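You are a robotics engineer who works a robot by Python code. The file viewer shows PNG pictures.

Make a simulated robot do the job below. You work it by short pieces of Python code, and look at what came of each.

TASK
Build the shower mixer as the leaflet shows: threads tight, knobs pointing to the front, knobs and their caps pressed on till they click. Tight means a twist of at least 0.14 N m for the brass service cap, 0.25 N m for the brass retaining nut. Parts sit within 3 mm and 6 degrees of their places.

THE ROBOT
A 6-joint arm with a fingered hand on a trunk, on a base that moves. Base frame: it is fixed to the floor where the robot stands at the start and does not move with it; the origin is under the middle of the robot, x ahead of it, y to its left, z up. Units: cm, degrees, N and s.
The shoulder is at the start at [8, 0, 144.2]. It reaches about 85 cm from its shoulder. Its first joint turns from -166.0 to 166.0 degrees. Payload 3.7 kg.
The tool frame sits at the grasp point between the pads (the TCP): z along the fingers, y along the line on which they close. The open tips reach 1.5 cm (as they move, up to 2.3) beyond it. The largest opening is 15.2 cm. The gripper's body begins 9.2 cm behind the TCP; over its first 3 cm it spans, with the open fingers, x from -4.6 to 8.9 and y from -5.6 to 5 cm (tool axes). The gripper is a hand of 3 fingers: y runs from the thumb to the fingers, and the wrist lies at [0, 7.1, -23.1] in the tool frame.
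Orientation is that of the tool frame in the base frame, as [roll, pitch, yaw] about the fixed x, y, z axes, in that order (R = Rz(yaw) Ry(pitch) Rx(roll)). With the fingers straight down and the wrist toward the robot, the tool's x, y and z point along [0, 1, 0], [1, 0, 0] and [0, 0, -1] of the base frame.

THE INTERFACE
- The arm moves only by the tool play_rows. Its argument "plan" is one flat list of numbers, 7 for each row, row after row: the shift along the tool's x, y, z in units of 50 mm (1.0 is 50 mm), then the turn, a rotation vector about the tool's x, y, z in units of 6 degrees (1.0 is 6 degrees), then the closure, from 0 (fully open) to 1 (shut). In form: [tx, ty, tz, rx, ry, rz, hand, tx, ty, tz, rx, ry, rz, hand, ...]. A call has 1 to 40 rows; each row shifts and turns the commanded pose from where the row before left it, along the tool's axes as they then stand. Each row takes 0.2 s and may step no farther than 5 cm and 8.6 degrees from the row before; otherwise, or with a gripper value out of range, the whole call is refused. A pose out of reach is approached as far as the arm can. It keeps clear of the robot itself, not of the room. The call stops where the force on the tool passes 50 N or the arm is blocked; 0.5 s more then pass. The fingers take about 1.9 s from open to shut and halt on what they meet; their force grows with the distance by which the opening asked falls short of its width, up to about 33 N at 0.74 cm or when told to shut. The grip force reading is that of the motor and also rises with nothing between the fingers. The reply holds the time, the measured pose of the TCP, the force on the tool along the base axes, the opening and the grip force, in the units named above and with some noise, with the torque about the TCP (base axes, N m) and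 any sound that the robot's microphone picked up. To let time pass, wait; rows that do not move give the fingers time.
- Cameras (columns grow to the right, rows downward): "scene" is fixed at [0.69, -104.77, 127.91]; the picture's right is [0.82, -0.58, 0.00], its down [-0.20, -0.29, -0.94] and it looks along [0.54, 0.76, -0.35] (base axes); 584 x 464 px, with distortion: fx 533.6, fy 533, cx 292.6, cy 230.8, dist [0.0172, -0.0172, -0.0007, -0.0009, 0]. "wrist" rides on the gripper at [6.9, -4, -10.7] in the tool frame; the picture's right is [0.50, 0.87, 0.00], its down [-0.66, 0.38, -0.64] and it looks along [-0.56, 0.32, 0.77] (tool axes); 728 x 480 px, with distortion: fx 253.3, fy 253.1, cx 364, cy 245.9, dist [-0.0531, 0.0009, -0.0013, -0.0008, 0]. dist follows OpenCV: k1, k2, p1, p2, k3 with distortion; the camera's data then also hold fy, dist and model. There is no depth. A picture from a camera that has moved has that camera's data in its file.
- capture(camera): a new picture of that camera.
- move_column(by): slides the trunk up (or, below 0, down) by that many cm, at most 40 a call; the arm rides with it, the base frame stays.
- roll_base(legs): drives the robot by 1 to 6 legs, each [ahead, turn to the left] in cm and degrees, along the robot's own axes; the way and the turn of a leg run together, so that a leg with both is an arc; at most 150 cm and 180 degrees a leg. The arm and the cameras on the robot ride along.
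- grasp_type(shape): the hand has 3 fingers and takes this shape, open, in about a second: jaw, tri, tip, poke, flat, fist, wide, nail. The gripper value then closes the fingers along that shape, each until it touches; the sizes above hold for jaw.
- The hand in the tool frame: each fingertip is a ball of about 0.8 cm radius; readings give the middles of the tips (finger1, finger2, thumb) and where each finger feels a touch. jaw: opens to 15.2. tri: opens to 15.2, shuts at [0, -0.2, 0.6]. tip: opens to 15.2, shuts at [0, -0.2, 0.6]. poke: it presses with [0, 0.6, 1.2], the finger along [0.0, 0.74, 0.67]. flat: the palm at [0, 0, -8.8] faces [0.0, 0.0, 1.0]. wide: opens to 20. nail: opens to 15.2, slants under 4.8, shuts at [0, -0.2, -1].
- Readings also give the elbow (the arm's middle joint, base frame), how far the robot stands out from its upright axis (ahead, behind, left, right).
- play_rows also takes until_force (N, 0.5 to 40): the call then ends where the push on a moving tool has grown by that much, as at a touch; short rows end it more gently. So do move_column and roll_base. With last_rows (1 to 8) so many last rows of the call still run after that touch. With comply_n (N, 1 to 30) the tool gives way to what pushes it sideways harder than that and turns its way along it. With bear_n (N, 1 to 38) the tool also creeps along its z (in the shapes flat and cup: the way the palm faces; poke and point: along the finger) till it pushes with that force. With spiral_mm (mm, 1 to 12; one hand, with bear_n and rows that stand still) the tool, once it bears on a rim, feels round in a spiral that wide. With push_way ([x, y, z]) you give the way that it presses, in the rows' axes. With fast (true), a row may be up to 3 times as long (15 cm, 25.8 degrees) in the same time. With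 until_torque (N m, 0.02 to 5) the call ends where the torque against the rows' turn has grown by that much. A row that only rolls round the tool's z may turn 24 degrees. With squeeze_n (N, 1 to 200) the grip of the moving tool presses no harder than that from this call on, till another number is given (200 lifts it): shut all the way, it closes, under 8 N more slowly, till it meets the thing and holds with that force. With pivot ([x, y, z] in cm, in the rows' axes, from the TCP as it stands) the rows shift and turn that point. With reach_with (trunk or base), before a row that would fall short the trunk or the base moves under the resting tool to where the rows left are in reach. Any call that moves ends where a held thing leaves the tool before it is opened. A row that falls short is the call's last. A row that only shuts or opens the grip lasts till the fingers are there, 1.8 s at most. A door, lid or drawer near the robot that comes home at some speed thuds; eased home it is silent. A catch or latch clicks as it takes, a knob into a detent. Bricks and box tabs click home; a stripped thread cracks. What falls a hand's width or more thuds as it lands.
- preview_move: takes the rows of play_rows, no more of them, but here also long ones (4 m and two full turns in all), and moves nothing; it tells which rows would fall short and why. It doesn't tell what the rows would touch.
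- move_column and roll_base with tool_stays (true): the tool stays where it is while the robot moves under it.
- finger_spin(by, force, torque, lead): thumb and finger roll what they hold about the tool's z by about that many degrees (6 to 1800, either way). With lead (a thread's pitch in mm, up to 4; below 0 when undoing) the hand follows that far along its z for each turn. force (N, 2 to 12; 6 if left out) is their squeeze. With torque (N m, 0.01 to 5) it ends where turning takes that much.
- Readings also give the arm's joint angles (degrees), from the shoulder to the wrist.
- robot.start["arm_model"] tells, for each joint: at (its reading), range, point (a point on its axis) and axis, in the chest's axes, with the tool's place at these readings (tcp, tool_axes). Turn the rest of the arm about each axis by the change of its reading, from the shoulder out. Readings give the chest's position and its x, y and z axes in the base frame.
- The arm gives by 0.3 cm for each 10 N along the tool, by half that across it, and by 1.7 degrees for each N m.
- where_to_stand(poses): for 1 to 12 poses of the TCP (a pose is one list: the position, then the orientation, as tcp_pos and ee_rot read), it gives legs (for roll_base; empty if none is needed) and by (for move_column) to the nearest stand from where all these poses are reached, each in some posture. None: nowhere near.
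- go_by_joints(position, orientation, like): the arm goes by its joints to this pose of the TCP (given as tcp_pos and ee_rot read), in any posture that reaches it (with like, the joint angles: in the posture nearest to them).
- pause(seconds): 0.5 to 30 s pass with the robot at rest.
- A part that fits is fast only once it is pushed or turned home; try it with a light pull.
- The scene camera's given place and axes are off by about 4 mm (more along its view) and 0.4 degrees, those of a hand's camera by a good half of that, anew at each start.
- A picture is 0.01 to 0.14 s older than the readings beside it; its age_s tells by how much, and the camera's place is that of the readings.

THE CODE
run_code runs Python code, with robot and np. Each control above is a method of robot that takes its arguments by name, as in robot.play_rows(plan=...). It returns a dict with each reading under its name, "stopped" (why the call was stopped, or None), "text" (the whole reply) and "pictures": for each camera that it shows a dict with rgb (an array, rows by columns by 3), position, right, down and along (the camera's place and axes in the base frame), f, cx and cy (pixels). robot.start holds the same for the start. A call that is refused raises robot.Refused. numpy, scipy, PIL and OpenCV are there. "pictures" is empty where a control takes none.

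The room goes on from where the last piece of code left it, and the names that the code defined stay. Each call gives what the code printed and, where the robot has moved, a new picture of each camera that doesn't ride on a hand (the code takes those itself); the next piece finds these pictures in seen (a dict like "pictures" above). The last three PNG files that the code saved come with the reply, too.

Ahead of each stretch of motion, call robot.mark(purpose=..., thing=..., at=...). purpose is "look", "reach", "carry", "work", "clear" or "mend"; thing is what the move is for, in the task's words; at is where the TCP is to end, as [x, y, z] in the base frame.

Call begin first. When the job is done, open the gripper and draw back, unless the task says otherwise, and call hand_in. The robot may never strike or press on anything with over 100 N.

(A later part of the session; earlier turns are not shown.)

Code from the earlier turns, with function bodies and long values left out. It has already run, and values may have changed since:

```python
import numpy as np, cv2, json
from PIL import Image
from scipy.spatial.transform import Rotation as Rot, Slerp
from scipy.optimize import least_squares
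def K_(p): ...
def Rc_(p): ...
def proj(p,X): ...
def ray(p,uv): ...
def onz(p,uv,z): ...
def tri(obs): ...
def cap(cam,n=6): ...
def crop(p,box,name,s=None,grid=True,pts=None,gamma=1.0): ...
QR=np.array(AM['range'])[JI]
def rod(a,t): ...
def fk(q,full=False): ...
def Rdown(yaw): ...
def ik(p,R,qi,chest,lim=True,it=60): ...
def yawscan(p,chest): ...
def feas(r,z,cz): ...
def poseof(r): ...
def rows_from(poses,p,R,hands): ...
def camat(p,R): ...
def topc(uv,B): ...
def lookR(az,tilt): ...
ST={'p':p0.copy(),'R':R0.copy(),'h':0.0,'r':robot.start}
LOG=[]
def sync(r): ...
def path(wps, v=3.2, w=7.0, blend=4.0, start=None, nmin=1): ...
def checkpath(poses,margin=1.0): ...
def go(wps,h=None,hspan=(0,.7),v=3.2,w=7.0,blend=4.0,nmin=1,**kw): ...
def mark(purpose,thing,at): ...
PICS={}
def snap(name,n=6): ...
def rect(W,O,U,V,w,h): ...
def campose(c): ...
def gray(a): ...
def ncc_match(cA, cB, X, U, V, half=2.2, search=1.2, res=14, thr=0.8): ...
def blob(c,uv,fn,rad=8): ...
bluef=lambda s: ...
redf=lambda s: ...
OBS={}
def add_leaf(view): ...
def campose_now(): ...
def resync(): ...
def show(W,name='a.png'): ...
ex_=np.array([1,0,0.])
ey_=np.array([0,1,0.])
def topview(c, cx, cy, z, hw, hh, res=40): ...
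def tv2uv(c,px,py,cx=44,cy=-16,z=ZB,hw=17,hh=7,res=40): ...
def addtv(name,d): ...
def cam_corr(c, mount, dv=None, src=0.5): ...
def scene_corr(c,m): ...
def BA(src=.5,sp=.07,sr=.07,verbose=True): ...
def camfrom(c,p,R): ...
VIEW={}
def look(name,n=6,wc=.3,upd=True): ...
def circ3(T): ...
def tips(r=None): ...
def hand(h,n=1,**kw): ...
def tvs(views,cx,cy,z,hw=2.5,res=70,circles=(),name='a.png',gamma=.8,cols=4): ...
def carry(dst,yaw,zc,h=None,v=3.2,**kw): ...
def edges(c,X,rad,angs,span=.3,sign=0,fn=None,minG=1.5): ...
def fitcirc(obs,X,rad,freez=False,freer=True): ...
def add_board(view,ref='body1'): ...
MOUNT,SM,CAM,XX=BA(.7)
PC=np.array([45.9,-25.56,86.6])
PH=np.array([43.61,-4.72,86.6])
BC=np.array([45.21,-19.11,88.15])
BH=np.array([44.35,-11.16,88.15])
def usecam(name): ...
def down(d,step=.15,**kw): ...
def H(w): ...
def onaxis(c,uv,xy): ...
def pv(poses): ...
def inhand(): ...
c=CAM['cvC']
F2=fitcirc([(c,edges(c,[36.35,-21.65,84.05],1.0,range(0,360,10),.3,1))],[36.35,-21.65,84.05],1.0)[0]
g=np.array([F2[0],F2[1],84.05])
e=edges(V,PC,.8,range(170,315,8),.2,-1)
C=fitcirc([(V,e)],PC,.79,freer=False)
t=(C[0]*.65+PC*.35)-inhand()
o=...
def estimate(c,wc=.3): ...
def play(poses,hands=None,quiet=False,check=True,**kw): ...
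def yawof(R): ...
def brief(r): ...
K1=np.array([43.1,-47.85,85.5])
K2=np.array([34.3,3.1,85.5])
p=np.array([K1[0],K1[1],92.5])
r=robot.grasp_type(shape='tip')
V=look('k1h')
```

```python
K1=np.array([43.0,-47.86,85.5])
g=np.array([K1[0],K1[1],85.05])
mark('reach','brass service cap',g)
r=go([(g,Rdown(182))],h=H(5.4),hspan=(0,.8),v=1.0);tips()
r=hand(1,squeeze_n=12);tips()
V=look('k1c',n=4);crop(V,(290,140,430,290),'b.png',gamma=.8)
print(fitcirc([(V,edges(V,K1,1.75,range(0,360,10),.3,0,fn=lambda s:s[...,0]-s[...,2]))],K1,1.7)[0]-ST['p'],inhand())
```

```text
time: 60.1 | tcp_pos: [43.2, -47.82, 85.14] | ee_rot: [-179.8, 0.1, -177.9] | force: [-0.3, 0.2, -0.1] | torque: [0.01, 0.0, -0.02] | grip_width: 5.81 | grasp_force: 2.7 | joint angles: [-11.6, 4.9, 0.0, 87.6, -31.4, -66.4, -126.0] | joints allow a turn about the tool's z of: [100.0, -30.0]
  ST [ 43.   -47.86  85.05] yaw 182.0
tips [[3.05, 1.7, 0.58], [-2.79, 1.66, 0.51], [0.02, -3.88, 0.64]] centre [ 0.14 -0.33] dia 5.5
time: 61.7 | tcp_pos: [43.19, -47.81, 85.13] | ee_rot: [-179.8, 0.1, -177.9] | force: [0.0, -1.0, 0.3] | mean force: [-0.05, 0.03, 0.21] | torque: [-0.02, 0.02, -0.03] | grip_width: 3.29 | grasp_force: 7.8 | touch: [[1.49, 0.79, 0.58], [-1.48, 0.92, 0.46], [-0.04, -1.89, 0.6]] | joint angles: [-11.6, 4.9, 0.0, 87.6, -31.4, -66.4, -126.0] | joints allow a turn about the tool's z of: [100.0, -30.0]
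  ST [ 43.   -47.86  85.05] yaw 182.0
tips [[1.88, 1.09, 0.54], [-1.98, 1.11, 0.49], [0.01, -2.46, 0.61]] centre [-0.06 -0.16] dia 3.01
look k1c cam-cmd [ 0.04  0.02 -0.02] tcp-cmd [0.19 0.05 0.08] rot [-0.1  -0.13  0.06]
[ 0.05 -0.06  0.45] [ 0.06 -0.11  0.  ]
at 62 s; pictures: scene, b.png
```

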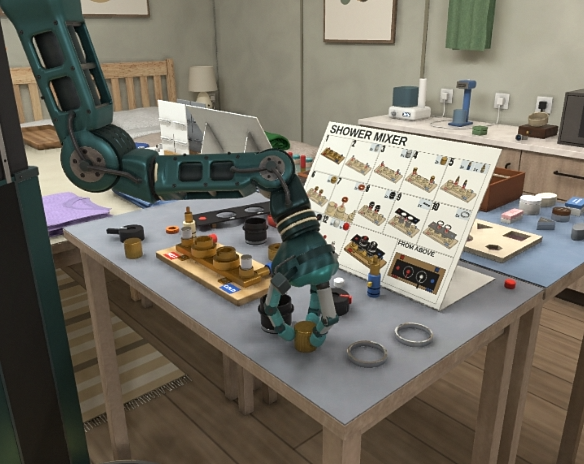

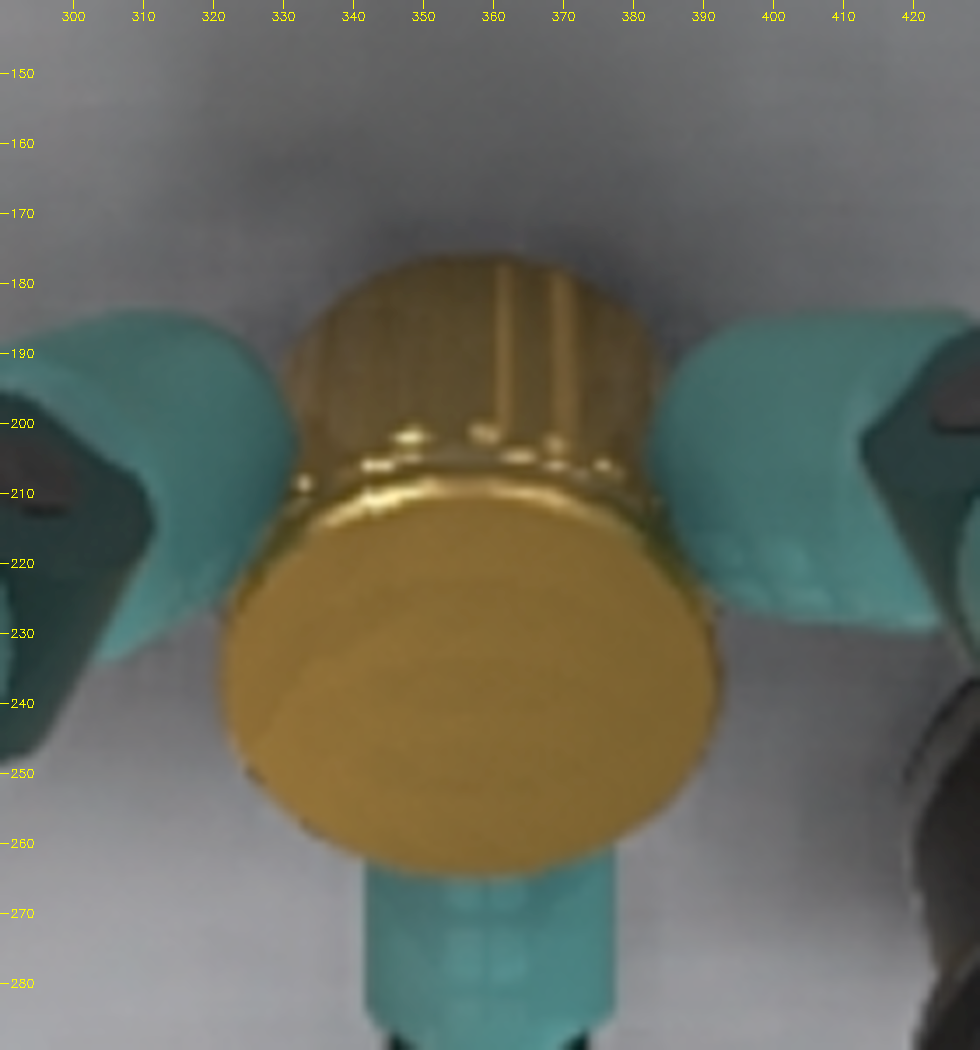

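```python
offT=ST['R'].T@np.array([.055,-.08,0])
R=Rdown(215);p=np.array([PC[0],PC[1],92.6])-R@offT
mark('carry','brass service cap',p)
r=carry(p,215,93.4,blend=2.5);tips()
V=look('k1C');crop(V,(290,120,430,290),'a.png',gamma=.8)
def localize(V,feats=None,verbose=True):
    # refine the tool position from board features
    ob=[]
    for n in feats or ('cold1','cold2','cold3','cold4','coldc','hotc','brdFR'):
        X=onz(CAM['body1'],OBS[n]['body1'],XX[n][2])
        m=ncc_match(CAM['body1'],V,X,ex_,ey_,half=1.3 if n[-1]=='c' else .6,search=.5,res=30,thr=.85)
        if m is not None: ob.append((n,(X-onz(V,m[0],X[2]))[:2]))
    if verbose: print('localize',ob)
    return np.r_[np.median([o[1] for o in ob],0),0] if ob else np.zeros(3)
d=localize(V)
for v in('cvC','f2C','cvC2','f2C2','cvH','f1H'): print(v,localize(VIEW[v],verbose=False))
```

```text
time: 64.5 | tcp_pos: [45.83, -25.54, 92.66] | ee_rot: [180.0, -0.4, -145.4] | force: [0.0, -0.6, 0.0] | torque: [0.01, -0.01, -0.01] | grip_width: 3.29 | grasp_force: 12.0 | touch: [[1.51, 0.81, 0.59], [-1.46, 0.93, 0.4], [0.02, -2.0, 0.64]] | joint angles: [-51.8, -8.5, 0.0, 118.5, -32.3, -85.7, -129.3] | joints allow a turn about the tool's z of: [40.0, -30.0]
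  ST [ 45.81 -25.52  92.6 ] yaw 215.0
tips [[1.88, 1.09, 0.54], [-1.98, 1.11, 0.49], [0.01, -2.46, 0.61]] centre [-0.06 -0.16] dia 3.01
look k1C cam-cmd [ 0.01 -0.   -0.1 ] tcp-cmd [ 0.02 -0.02  0.06] rot [-0.07  0.17 -0.22]
localize [('cold2', array([0.01, 0.02])), ('cold3', array([0.01, 0.01])), ('cold4', array([0.  , 0.01])), ('coldc', array([ 0.02, -0.03])), ('brdFR', array([ 0.02, -0.04]))]
cvC [-0. -0.  0.]
f2C [ 0.06 -0.01  0.  ]
cvC2 [-0.01  0.    0.  ]
f2C2 [-0.06 -0.04  0.  ]
cvH [-0.    0.06  0.  ]
f1H [-0.06 -0.03  0.  ]
at 65 s; pictures: scene, a.png
```

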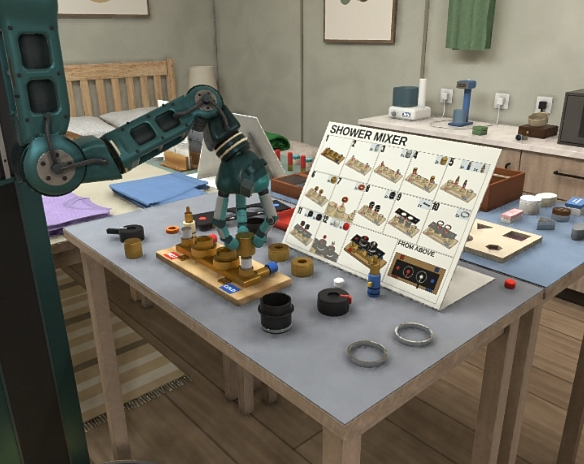

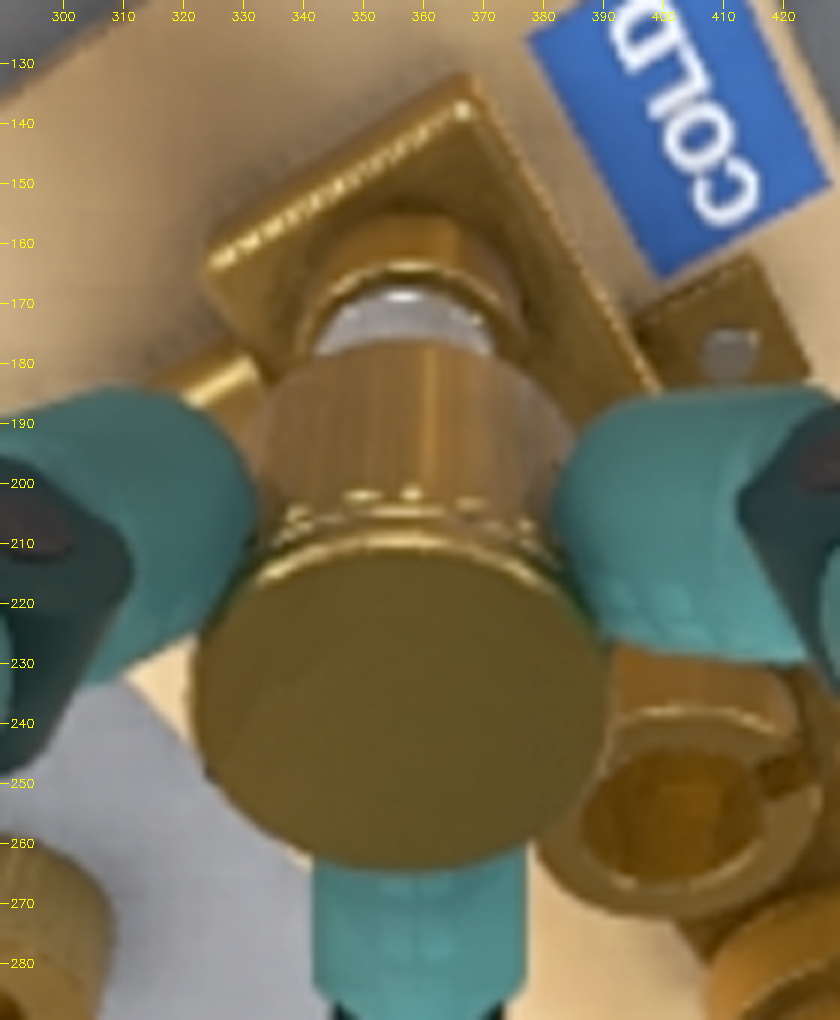

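```python
ST['p']=ST['p']+d
t=np.array([PC[0],PC[1],0])-R@offT
mark('carry','brass service cap',[t[0],t[1],89.2])
r=go([([t[0],t[1],91.6],R),([t[0],t[1],88.3],R)],v=.5,blend=.3,until_force=4)
V=look('k1C2',n=4,upd=False);crop(V,(290,120,430,290),'a.png',gamma=.8)
```

```text
time: 67.0 | tcp_pos: [45.95, -25.29, 89.37] | ee_rot: [-179.9, -0.1, -145.0] | force: [0.0, 0.2, 2.4] | torque: [0.01, -0.01, -0.02] | grip_width: 3.27 | grasp_force: 11.5 | touch: [[1.51, 0.73, 0.68], [-1.52, 0.89, 0.43], [0.02, -1.92, 0.63]] | joint angles: [-51.6, -9.6, 0.0, 112.3, -32.6, -79.0, -125.5] | joints allow a turn about the tool's z of: [50.0, -30.0] | stopped in row 10: the force on the tool changed by as much as was asked; the commanded pose now lies on the row's line, as far along as the tool got
  ST [ 45.81 -25.52  89.17] yaw 215.0
look k1C2 cam-cmd [ 0.04  0.06 -0.08] tcp-cmd [0.14 0.23 0.2 ] rot [-0.03 -0.03 -0.03]
at 67 s; pictures: scene, a.png
```

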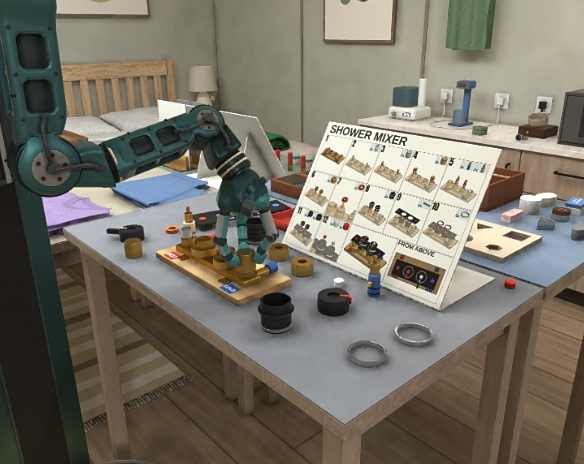

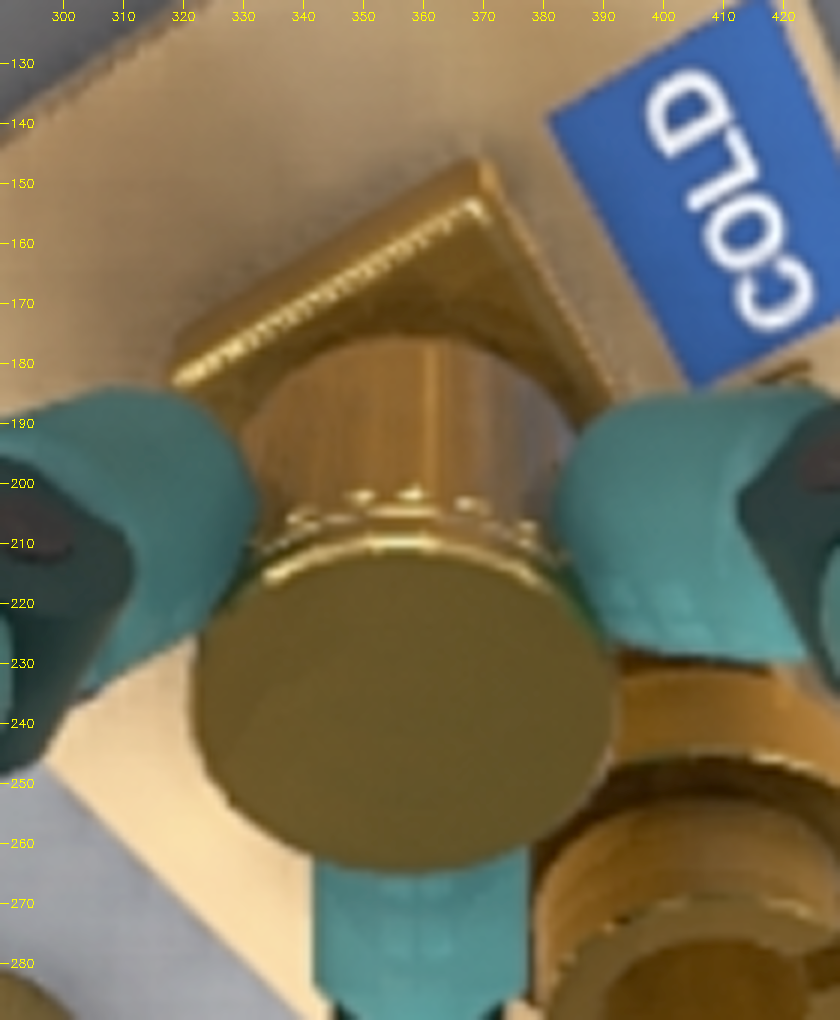

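```python
mark('work','brass service cap',ST['p']-[0,0,.4])
r=robot.finger_spin(by=720,force=8,torque=0.2,lead=2.0);ST['r']=r;LOG.append(r);print(r['text'])
V=look('k1C3',n=4,upd=False,wc=0);crop(V,(290,120,430,290),'a.png',gamma=.8);print(V['tool'][0],yawof(V['tool'][1]))
```

```text
time: 130.4
tcp_pos: [45.92, -25.59, 88.82]
ee_rot: [179.9, 1.1, -176.0]
force: [-0.2, 0.0, 0.4]
mean force: [0.1, 0.14, -0.56]
torque: [0.01, -0.02, -0.01]
grip_width: 4.28
grasp_force: 0.0
shape: tip
fingertips: [[2.62, 1.52, 0.61], [-2.59, 1.52, 0.58], [0.0, -3.07, 0.59]]
joint angles: [-53.8, -4.3, 0.0, 106.3, -40.2, -97.2, -98.4]
elbow: [18.53, -19.73, 109.53]
trunk travel left (down, up): [-80.3, 3.7]
robot x, y, heading: [12.81, -13.46, -51.4]
stands out: [36.6, 26.8, 30.4, 30.4]
chest position: [12.65, -13.31, 144.2]
chest axes: [[0.6214, -0.7835, 0.0], [0.7835, 0.6214, -0.0001], [0.0001, 0.0, 1.0]]
fingers rolled: 310.0
strokes: 10
look k1C3 cam-cmd [ 0.04 -0.03 -0.54] tcp-cmd [ 0.11 -0.07 -0.35] rot [  0.49  -1.15 -30.92]
[ 45.87 -25.57  88.68] 184.07855387576535
at 130 s; pictures: scene, a.png
```

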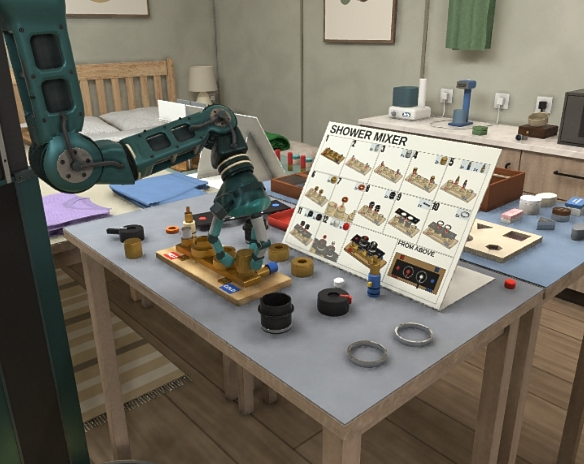

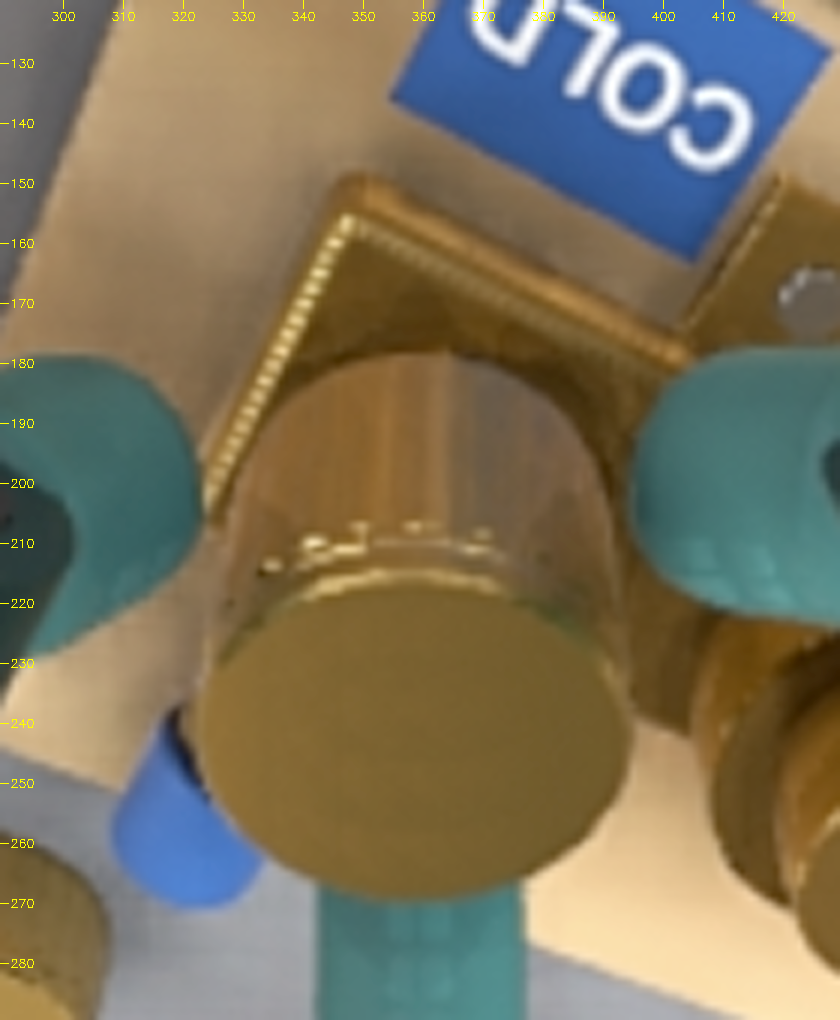

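```python
brass=lambda s:s[...,0]-s[...,2]
def topz(V,X,rad=1.72,far=None,sign=0):
    # height of a top rim from its far arc, centre fixed on the axis
    az=np.degrees(np.arctan2(V['along'][1],V['along'][0]))
    e=edges(V,X,rad,az+np.array(far if far is not None else np.arange(-24,25,4)),.45,sign,fn=lambda s:s[...,0]-.5*s[...,1]-.5*s[...,2])
    f=lambda z:np.linalg.norm((onz(V,e,z[0])-X)[:,:2],axis=1)-rad
    return least_squares(f,[X[2]],loss='soft_l1',f_scale=.03).x[0]
for v in('k1C2','k1C3'):
    c=VIEW[v]; dd=localize(c,verbose=False); print(v,dd,topz(c,np.array([PC[0],PC[1],89.55])-dd,sign=-1))
def yawrange(p,chest,head=-51.4):
    A=Rot.from_euler('z',head,degrees=True).as_matrix(); pl=A.T@(np.array(p)-chest)
    az=np.degrees(np.arctan2(pl[1],pl[0]-8)); c=270+az
    q,e=ik(pl,Rdown(c-12),[-az,0,100,-5,-65,-165.],[0,0,0],lim=False,it=200); ok=[]
    for y in np.arange(c-8,c-352,-3):
        q,e=ik(pl,Rdown(y),q,[0,0,0],lim=False)
        if e<.05 and np.all(q>QR[:,0]+1) and np.all(q<QR[:,1]-1) and q[2]>15: ok.append(y+head)
        elif ok: break
    return (round(ok[0]),round(ok[-1]),round(ok[0]-ok[-1])) if ok else None
for back in(0,8,14,18):
  for cz in(144.2,147.8):
    ch=np.array([12.65-back*.6214,-13.31+back*.7835,cz])
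    print(back,cz,[yawrange([X[0],X[1],z],ch) for X,z in((PC,88.8),(PH,88.8),(BC,89.2),(BH,89.2))])
```

```text
k1C2 [ 0.01 -0.01  0.  ] 89.84186007729957
k1C3 [0.05 0.   0.  ] 89.65374331310407
0 144.2 [(250, 157, 93), (292, 199, 93), (263, 173, 90), (279, 189, 90)]
0 147.8 [(250, 145, 105), (292, 187, 105), (263, 161, 102), (279, 177, 102)]
8 144.2 [(242, 143, 99), (277, 181, 96), (252, 156, 96), (266, 173, 93)]
8 147.8 [(242, 128, 114), (277, 169, 108), (252, 144, 108), (266, 161, 105)]
14 144.2 [(237, 126, 111), (268, 169, 99), (246, 144, 102), (258, 159, 99)]
14 147.8 [(237, -105, 342), (268, 154, 114), (246, 126, 120), (258, 144, 114)]
18 144.2 [(235, -107, 342), (263, 161, 102), (243, 132, 111), (253, 148, 105)]
18 147.8 [(235, 115, 120), (263, 143, 120), (243, -99, 342), (253, 130, 123)]
at 130 s; pictures: none, as the robot has not moved
```

```python
ST['p'],ST['R']=V['tool'][0]+localize(V,verbose=False),V['tool'][1]; ST['h']=H(4.3)
def turn_poses(axis,z0,y0,y1,pitch=0,step=10):
    n=max(2,int(np.ceil(abs(y1-y0)/step))+1); wt=np.minimum(np.minimum(np.arange(n)+.6,n-np.arange(n)-.4),1.3); c=np.cumsum(wt)/wt.sum()
    return [(np.array([axis[0],axis[1],z0+pitch*(y1-y0)*u/360]),Rdown(y0+(y1-y0)*u)) for u in c]
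def regrip(axis,z,y0,wopen,sq):
    # open, swing back, close
    ya=yawof(ST['R']); ya+=360*round((y0-45-ya)/360)
    if ST['h']>H(wopen)+.02: hand(H(wopen),quiet=True)
    ps=turn_poses(axis,z,ya,y0,0,step=16)
    tilt=np.degrees(np.arccos(-ST['R'][2,2])); dp=np.linalg.norm(ST['p']-ps[0][0])
    ps=[(np.array([axis[0],axis[1],z]),Rdown(ya+np.sign(y0-ya)*3))]+ps
    play(ps,[H(wopen)]*len(ps),quiet=True)
    return hand(1,squeeze_n=sq,quiet=True)
def stroke(axis,z,y0,y1,pitch,tq,step=8):
    r=play(turn_poses(axis,z,y0,y1,pitch,step),until_torque=tq,quiet=True)
    print('t',r['time'],'yaw',round(yawof(poseof(r)[1]),1),'z',r['tcp_pos'][2],'F',r['force'],'T',r['torque'],'grip',r['grasp_force'],r['grip_width'],r['stopped'],[ (k,r[k]) for k in r if 'sound' in k or 'heard' in k])
    return r
ps=turn_poses(PC,88.7,185,246,0,16); print([round(yawof(b)) for a,b in ps])
mark('work','brass service cap',[PC[0],PC[1],88.7])
r=regrip(PC,88.7,246,4.4,12);print(brief(r));tips()
r=stroke(PC,88.7,246,162,.2,.2)
V=look('k1C4',n=3,upd=False,wc=0);crop(V,(290,120,430,290),'a.png',gamma=.8);dd=localize(V);print(topz(V,np.array([PC[0],PC[1],89.55])-dd,sign=-1))
```

```text
[192, 208, 223, 239, 246]
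time: 133.3 | tcp_pos: [45.95, -25.6, 88.85] | ee_rot: [180.0, -0.1, -114.3] | force: [-1.0, 0.4, -0.1] | mean force: [0.08, 0.13, 0.08] | torque: [-0.01, -0.03, 0.0] | grip_width: 2.93 | grasp_force: 8.6 | touch: [[1.5, 0.82, 0.62], [-1.53, 0.95, 0.54], [-0.04, -1.67, 0.57]] | joint angles: [-43.8, -13.1, 0.0, 114.6, -11.9, -63.2, -161.7] | joints allow a turn about the tool's z of: [90.0, 0.0]
tips [[1.98, 1.26, 0.62], [-2.0, 1.18, 0.58], [-0.03, -2.33, 0.57]] centre [0.01 0.  ] dia 3.07
t 136.4 yaw 161.6 z 88.81 F [0.6, -0.8, -0.1] T [-0.04, 0.0, 0.03] grip 8.6 3.06 None []
look k1C4 cam-cmd [-0.04 -0.02  0.03] tcp-cmd [ 0.02 -0.03  0.16] rot [-0.01 -0.04 -0.35]
localize [('cold2', array([ 0.03, -0.03])), ('cold3', array([ 0.05, -0.03])), ('cold4', array([0.04, 0.01])), ('coldc', array([ 0.02, -0.04])), ('hotc', array([0.02, 0.11])), ('brdFR', array([ 0.01, -0.07]))]
89.6434126211689
at 136 s; pictures: scene, a.png
```

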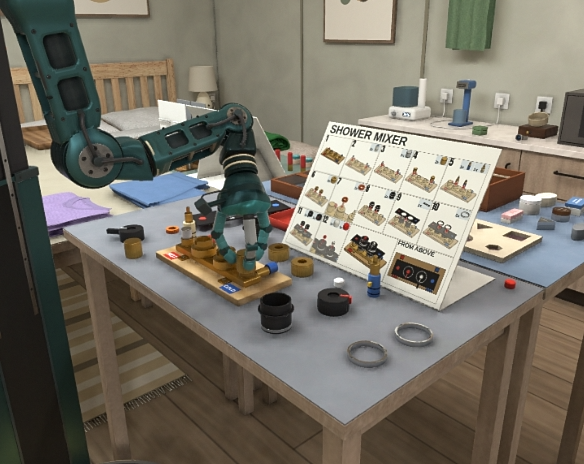

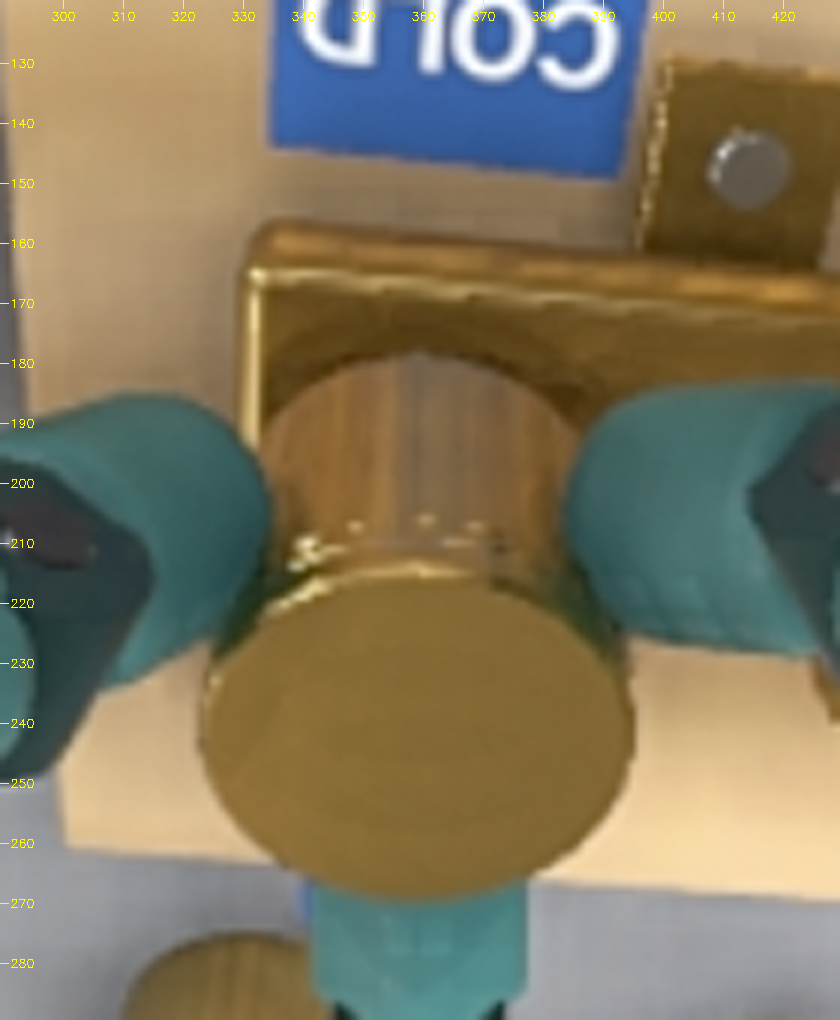

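```python
z=88.66
for i in range(3):
    r=regrip(PC,z,246,4.4,12)
    r=stroke(PC,z,246,162,.2,.2); z-=.045
    V=look('k1C5',n=3,upd=False,wc=.4);dd=localize(V,verbose=False);print('top',topz(V,np.array([PC[0],PC[1],89.5])-dd,sign=-1),dd)
    if r['stopped']: print(r['text']);break
crop(V,(290,120,430,290),'a.png',gamma=.8);
```

```text
t 143.8 yaw 161.7 z 88.92 F [-0.4, 0.3, 0.0] T [-0.02, -0.01, 0.0] grip 12.2 3.13 None []
look k1C5 cam-cmd [-0.08  0.01  0.3 ] tcp-cmd [ 0.03 -0.06  0.31] rot [ 0.08  0.06 -0.08]
top 89.64048416136873 [-0.04 -0.04  0.  ]
t 151.5 yaw 161.5 z 88.88 F [-1.2, -0.2, -0.5] T [-0.07, -0.01, 0.02] grip 12.0 3.1 None []
look k1C5 cam-cmd [-0.07 -0.11  0.18] tcp-cmd [ 0.06 -0.01  0.31] rot [ 0.    0.07 -0.25]
top 89.52691292737126 [ 0.04 -0.02  0.  ]
t 158.8 yaw 161.6 z 88.95 F [-0.2, -1.5, 0.1] T [-0.01, -0.04, 0.02] grip 8.5 2.99 None []
look k1C5 cam-cmd [ 0.09 -0.07  0.25] tcp-cmd [ 0.04 -0.05  0.43] rot [ 0.19  0.12 -0.16]
top 89.50651358854387 [-0.03 -0.04  0.  ]
at 159 s; pictures: scene, a.png
```

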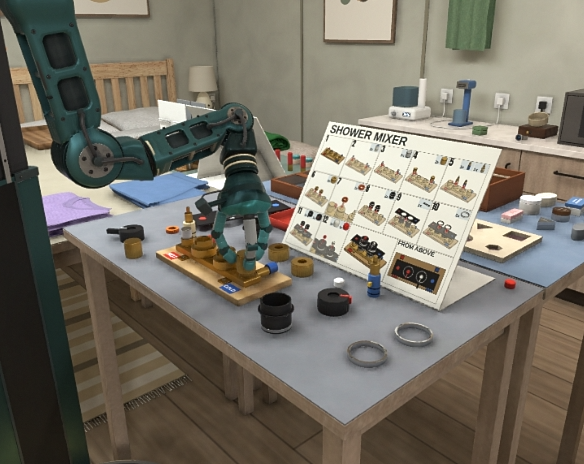

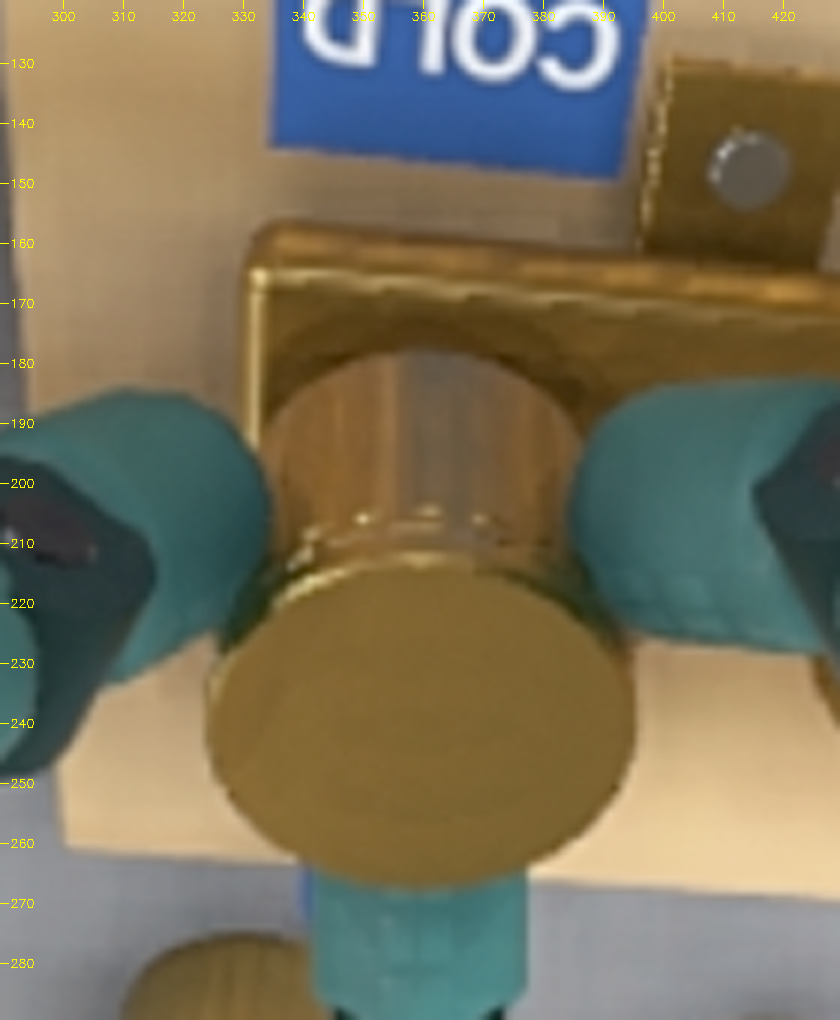

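```python
for dz,rz in((0,0),(.0008,0),(.004,0),(.006,0),(.004,.3),(.0008,.3)):
    print(dz,rz,robot.preview_move(plan=[0,0,dz,0,0,-rz,1]*40)['text'].split('\n')[-1][-70:])
```

```text
0 0 rame): [[44.3, -23.8, 88.3], [48.3, -25.1, 88.3], [45.2, -27.7, 88.2]]
0.0008 0 rame): [[44.3, -23.8, 88.3], [48.3, -25.1, 88.3], [45.2, -27.7, 88.2]]
0.004 0 rame): [[44.3, -23.8, 87.5], [48.3, -25.1, 87.5], [45.2, -27.7, 87.4]]
0.006 0 rame): [[44.3, -23.8, 87.1], [48.3, -25.1, 87.1], [45.2, -27.7, 87.0]]
0.004 0.3 rame): [[43.7, -26.5, 87.5], [46.2, -23.2, 87.5], [47.8, -26.9, 87.4]]
0.0008 0.3 rame): [[43.7, -26.5, 88.3], [46.2, -23.2, 88.3], [47.8, -26.9, 88.2]]
at 159 s; pictures: scene
```

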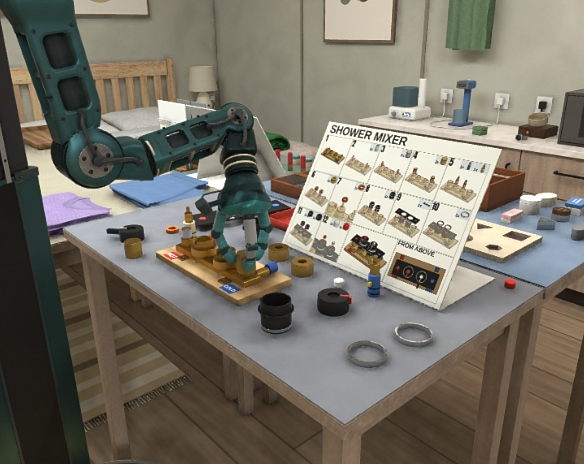

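```python
def rows_from(poses,p,R,hands):
    out=[]
    for (pp,RR),h in zip(poses,hands):
        d=R.T@(pp-p)/5; d[np.abs(d)<.004]=0
        w=np.degrees(Rot.from_matrix(R.T@RR).as_rotvec())/6; w[np.abs(w)<.004]=0
        out+= [*d,*w,float(np.clip(h,0,1))]; p=p+R@d*5; R=R@Rot.from_rotvec(np.radians(w*6)).as_matrix()
    return [float(v) for v in out]
ST['p'][2]=88.78
mark('work','brass service cap',[PC[0],PC[1],88.6])
hand(H(4.6),quiet=True)
r=robot.move_column(by=3.5,tool_stays=True);ST['r']=r;print(brief(r),r['chest position'])
V=look('k1C6',n=3,wc=.2);dd=localize(V);ST['p']=ST['p']+dd
z=88.6
print(checkpath(turn_poses(PC,z,249,148)))
pv(turn_poses(PC,z,162,249,0,16)+turn_poses(PC,z,249,148,0,16))
```

```text
time: 161.2 | tcp_pos: [45.95, -25.59, 88.94] | ee_rot: [179.8, -0.3, 161.6] | force: [0.2, 0.3, -0.1] | torque: [-0.03, 0.02, 0.0] | grip_width: 4.7 | grasp_force: 0.0 | joint angles: [-52.9, 1.0, 0.0, 93.0, -38.7, -105.7, -77.4] [12.78, -13.4, 147.65]
look k1C6 cam-cmd [ 0.11 -0.04 -0.  ] tcp-cmd [ 0.05 -0.03  0.16] rot [ 0.25  0.1  -0.24]
localize [('cold2', array([-0.08, -0.02])), ('cold3', array([-0.04, -0.02])), ('cold4', array([-0.05,  0.  ])), ('coldc', array([-0.08, -0.04])), ('hotc', array([-0.07,  0.04])), ('brdFR', array([-0.07, -0.06]))]
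(np.float64(2.6), (11, array([ -52.,    4.,   89.,  -36., -112.,  -66.])))
preview: every row is in reach
at 161 s; pictures: scene
```

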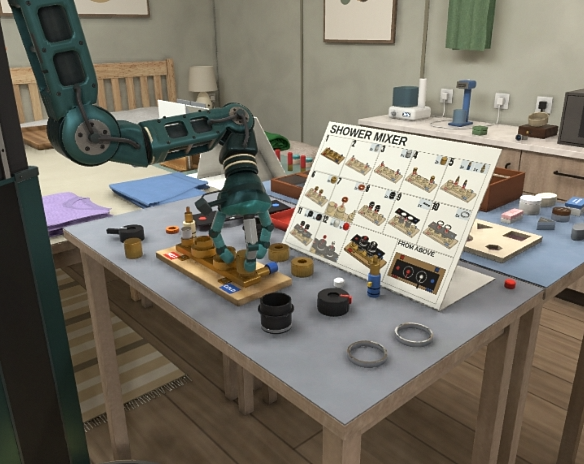

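```python
def screw(axis,z,y0,y1,tq,sq,wopen,nmax,ztop,name,rad=1.72,pitch=.2):
    for i in range(nmax):
        r=regrip(axis,z,y0,wopen,sq)
        r=stroke(axis,z,y0,y1,pitch,tq); dz=pitch*(y0-y1)/360; z-=dz; ztop-=dz
        c=snap(name,3); p,R=estimate(c,.4); V=VIEW[name]=camfrom(c,p,R); dd=localize(V,verbose=False)
        try: print('   top',round(topz(V,np.array([axis[0],axis[1],ztop])-dd,rad,sign=-1),2),'pose err',p+dd-ST['p'])
        except Exception as e: print('   top ?',e)
        if r['stopped'] or 'sound' in r['text'] or abs(r['torque'][2])>tq*.6: print(r['text']);break
    return z,V,r
z,V,r=screw(PC,z,249,148,.2,12,4.4,4,89.5,'k1C7')
crop(V,(290,120,430,290),'a.png',gamma=.8);
```

```text
t 167.5 yaw 147.9 z 88.71 F [1.1, 0.4, 0.3] T [-0.01, -0.01, 0.02] grip 11.7 3.33 None []
   top 89.57 pose err [ 0.03 -0.01  0.03]
t 176.0 yaw 147.7 z 88.74 F [2.4, -1.7, -0.5] T [-0.01, -0.02, 0.03] grip 10.5 3.06 None []
   top 89.51 pose err [-0.   -0.    0.06]
t 185.1 yaw 147.3 z 88.7 F [2.5, -1.8, 0.0] T [-0.01, -0.03, 0.02] grip 11.9 2.98 None []
   top 89.48 pose err [ 0.03 -0.03  0.09]
t 193.3 yaw 147.5 z 88.47 F [2.0, -0.9, -0.4] T [0.0, -0.01, 0.07] grip 11.7 3.1 None []
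   top 89.43 pose err [ 0.06 -0.05  0.07]
at 193 s; pictures: scene, a.png
```

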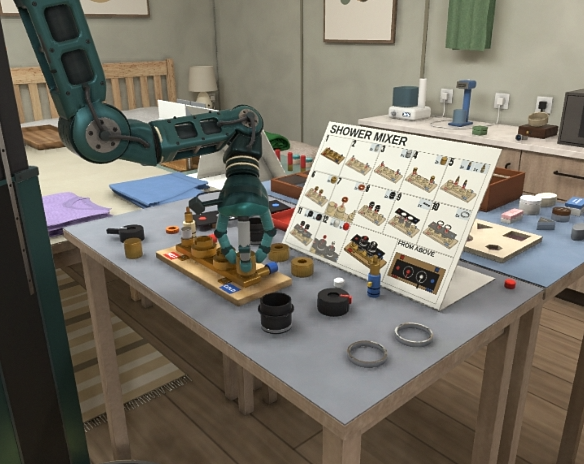

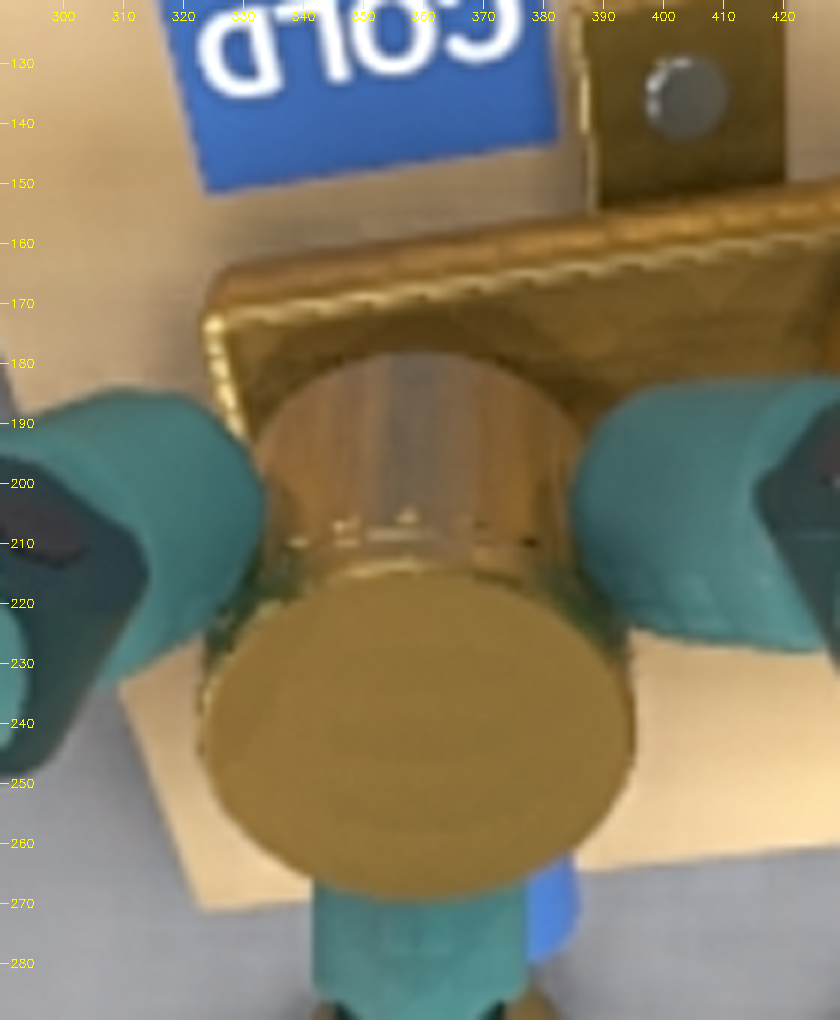

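```python
z,V,r=screw(PC,z,249,148,.2,12,4.4,3,89.43,'k1C7',pitch=.17)
crop(V,(290,120,430,290),'a.png',gamma=.8);
```

```text
t 199.8 yaw 205.5 z 88.39 F [0.4, -0.1, -0.1] T [0.05, 0.05, 0.07] grip 12.4 3.09 stopped in row 7: the torque grew by the amount asked; the commanded pose is now the measured one []
   top 89.37 pose err [ 0.11 -0.06  0.  ]
time: 199.8
tcp_pos: [45.89, -25.44, 88.39]
ee_rot: [-179.4, 0.5, -154.5]
force: [0.4, -0.1, -0.1]
torque: [0.05, 0.05, 0.07]
grip_width: 3.09
grasp_force: 12.4
shape: tip
fingertips: [[2.07, 1.2, 0.65], [-2.06, 1.11, 0.58], [-0.01, -2.24, 0.57]]
touch: [[1.51, 0.93, 0.61], [-1.53, 0.78, 0.62], [0.08, -1.76, 0.7]]
joint angles: [-53.0, -8.2, 0.0, 101.6, -37.3, -77.0, -110.7]
elbow: [16.36, -20.0, 113.78]
joints allow a turn about the tool's z of: [60.0, -40.0]
trunk travel left (down, up): [-83.7, 0.3]
robot x, y, heading: [12.81, -13.45, -51.4]
stands out: [36.9, 26.8, 30.4, 30.4]
chest position: [12.69, -13.44, 147.65]
chest axes: [[0.6214, -0.7835, 0.0002], [0.7835, 0.6214, 0.0003], [-0.0004, 0.0, 1.0]]
stopped in row 7: the torque grew by the amount asked; the commanded pose is now the measured one
at 200 s; pictures: scene, a.png
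```

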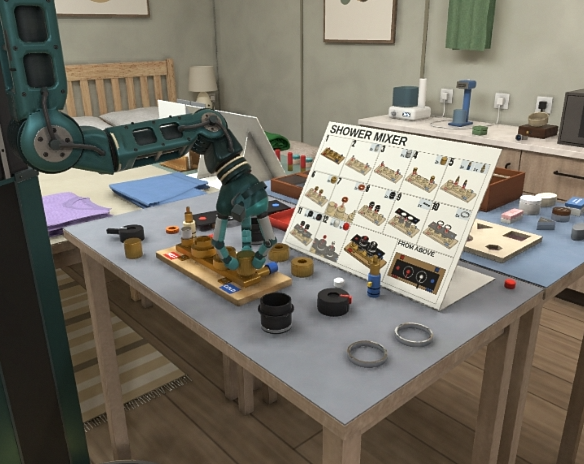

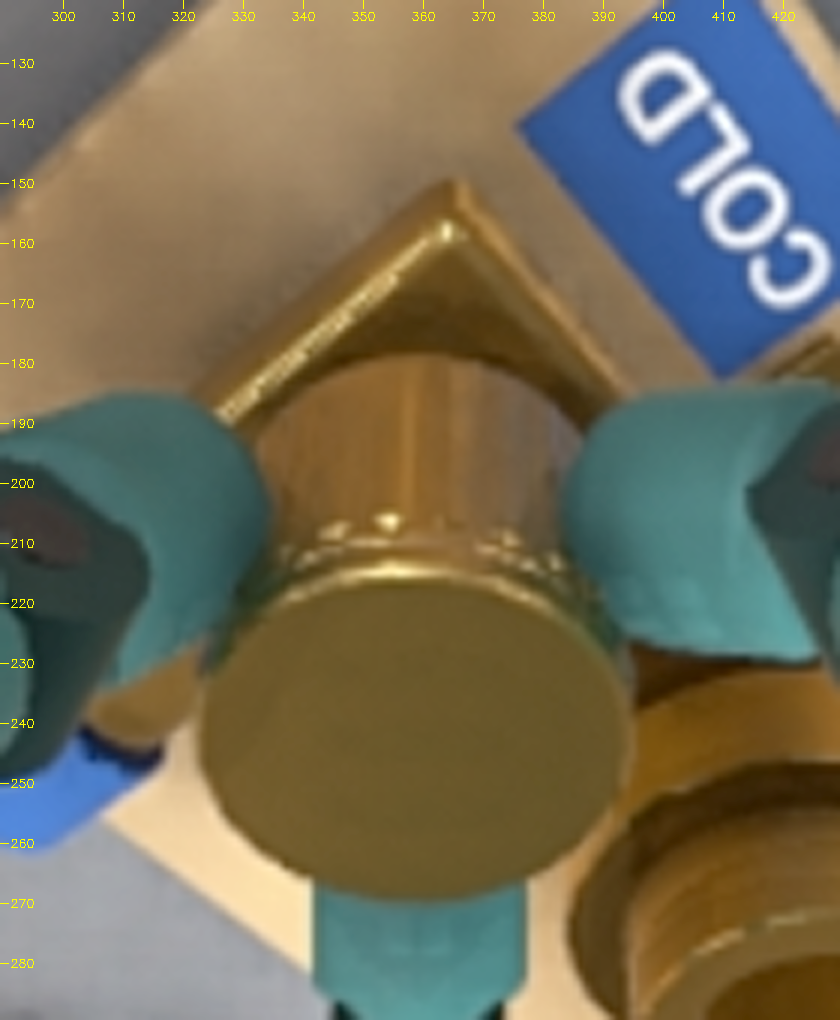

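```python
def twist(deg,n=3,hold=2,**kw):
    a=ST['p'].copy();R=ST['R']
    ps=[(a,Rot.from_euler('z',-deg*(i+1)/n,degrees=True).as_matrix()@R) for i in range(n)]; ps+=[ps[-1]]*hold
    r=play(ps,quiet=True,check=False,**kw)
    print('twist',deg,'yaw',round(yawof(poseof(r)[1]),1),'cmd',round(yawof(ST['R']),1),'T',r['torque'],'F',r.get('mean force',r['force']),r['grasp_force'],r['stopped'],[l for l in r['text'].split('\n') if 'sound' in l or 'heard' in l or 'mean t' in l])
    return r
r=twist(3)
```

```text
twist 3 yaw 202.9 cmd 202.5 T [-0.02, 0.01, 0.36] F [-0.17, 0.18, 0.31] 12.2 None []
at 201 s; pictures: scene
```

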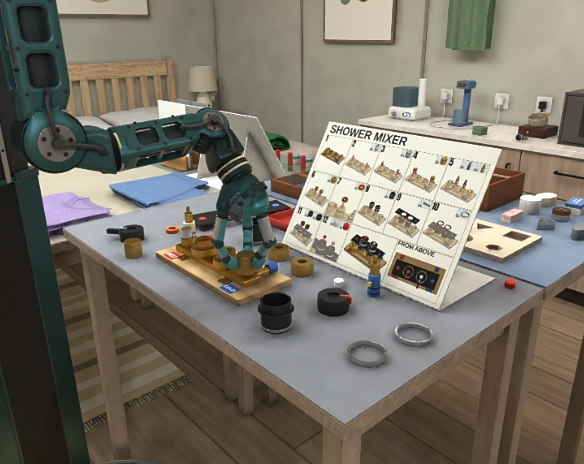

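```python
c=CAM['body1'];print(fitcirc([(c,edges(c,K2,1.72,range(0,360,10),.35,0,fn=brass))],K2,1.75,freer=False))
K2=fitcirc([(c,edges(c,K2,1.72,range(-20,200,10),.35,-1,fn=brass))],K2,1.75,freer=False)[0];print(K2)
mark('clear','brass service cap',ST['p']+[0,0,4])
hand(H(5.2),quiet=True)
g=np.array([K2[0],K2[1],85.05])
mark('reach','brass service cap',g)
r=go([(ST['p']+[0,0,4.5],ST['R']),([g[0],g[1],91],Rdown(262)),(g,Rdown(262))],blend=3)
V=look('k2g',n=4);C=fitcirc([(V,edges(V,K2,1.75,range(0,360,10),.4,0,fn=brass))],K2,1.75);print(C,ST['p']);show(V)
```

```text
(array([34.27,  3.12, 85.5 ]), 1.75, 0.053)
[34.26  3.2  85.5 ]
time: 205.7 | tcp_pos: [34.41, 3.19, 85.36] | ee_rot: [179.5, 0.2, -98.4] | force: [-0.9, 0.1, -0.3] | torque: [-0.02, 0.03, 0.01] | grip_width: 5.13 | grasp_force: 0.3 | joint angles: [-118.9, -6.3, 0.0, 93.2, -39.0, -78.3, -99.1] | joints allow a turn about the tool's z of: [70.0, -50.0]
  ST [34.26  3.2  85.05] yaw 262.0
look k2g cam-cmd [ 0.18 -0.14  0.06] tcp-cmd [ 0.15 -0.01  0.31] rot [ 0.26  0.28 -0.22]
(array([34.29,  3.07, 85.5 ]), 1.756, 0.018) [34.38  3.13 85.14]
at 206 s; pictures: scene, a.png
```

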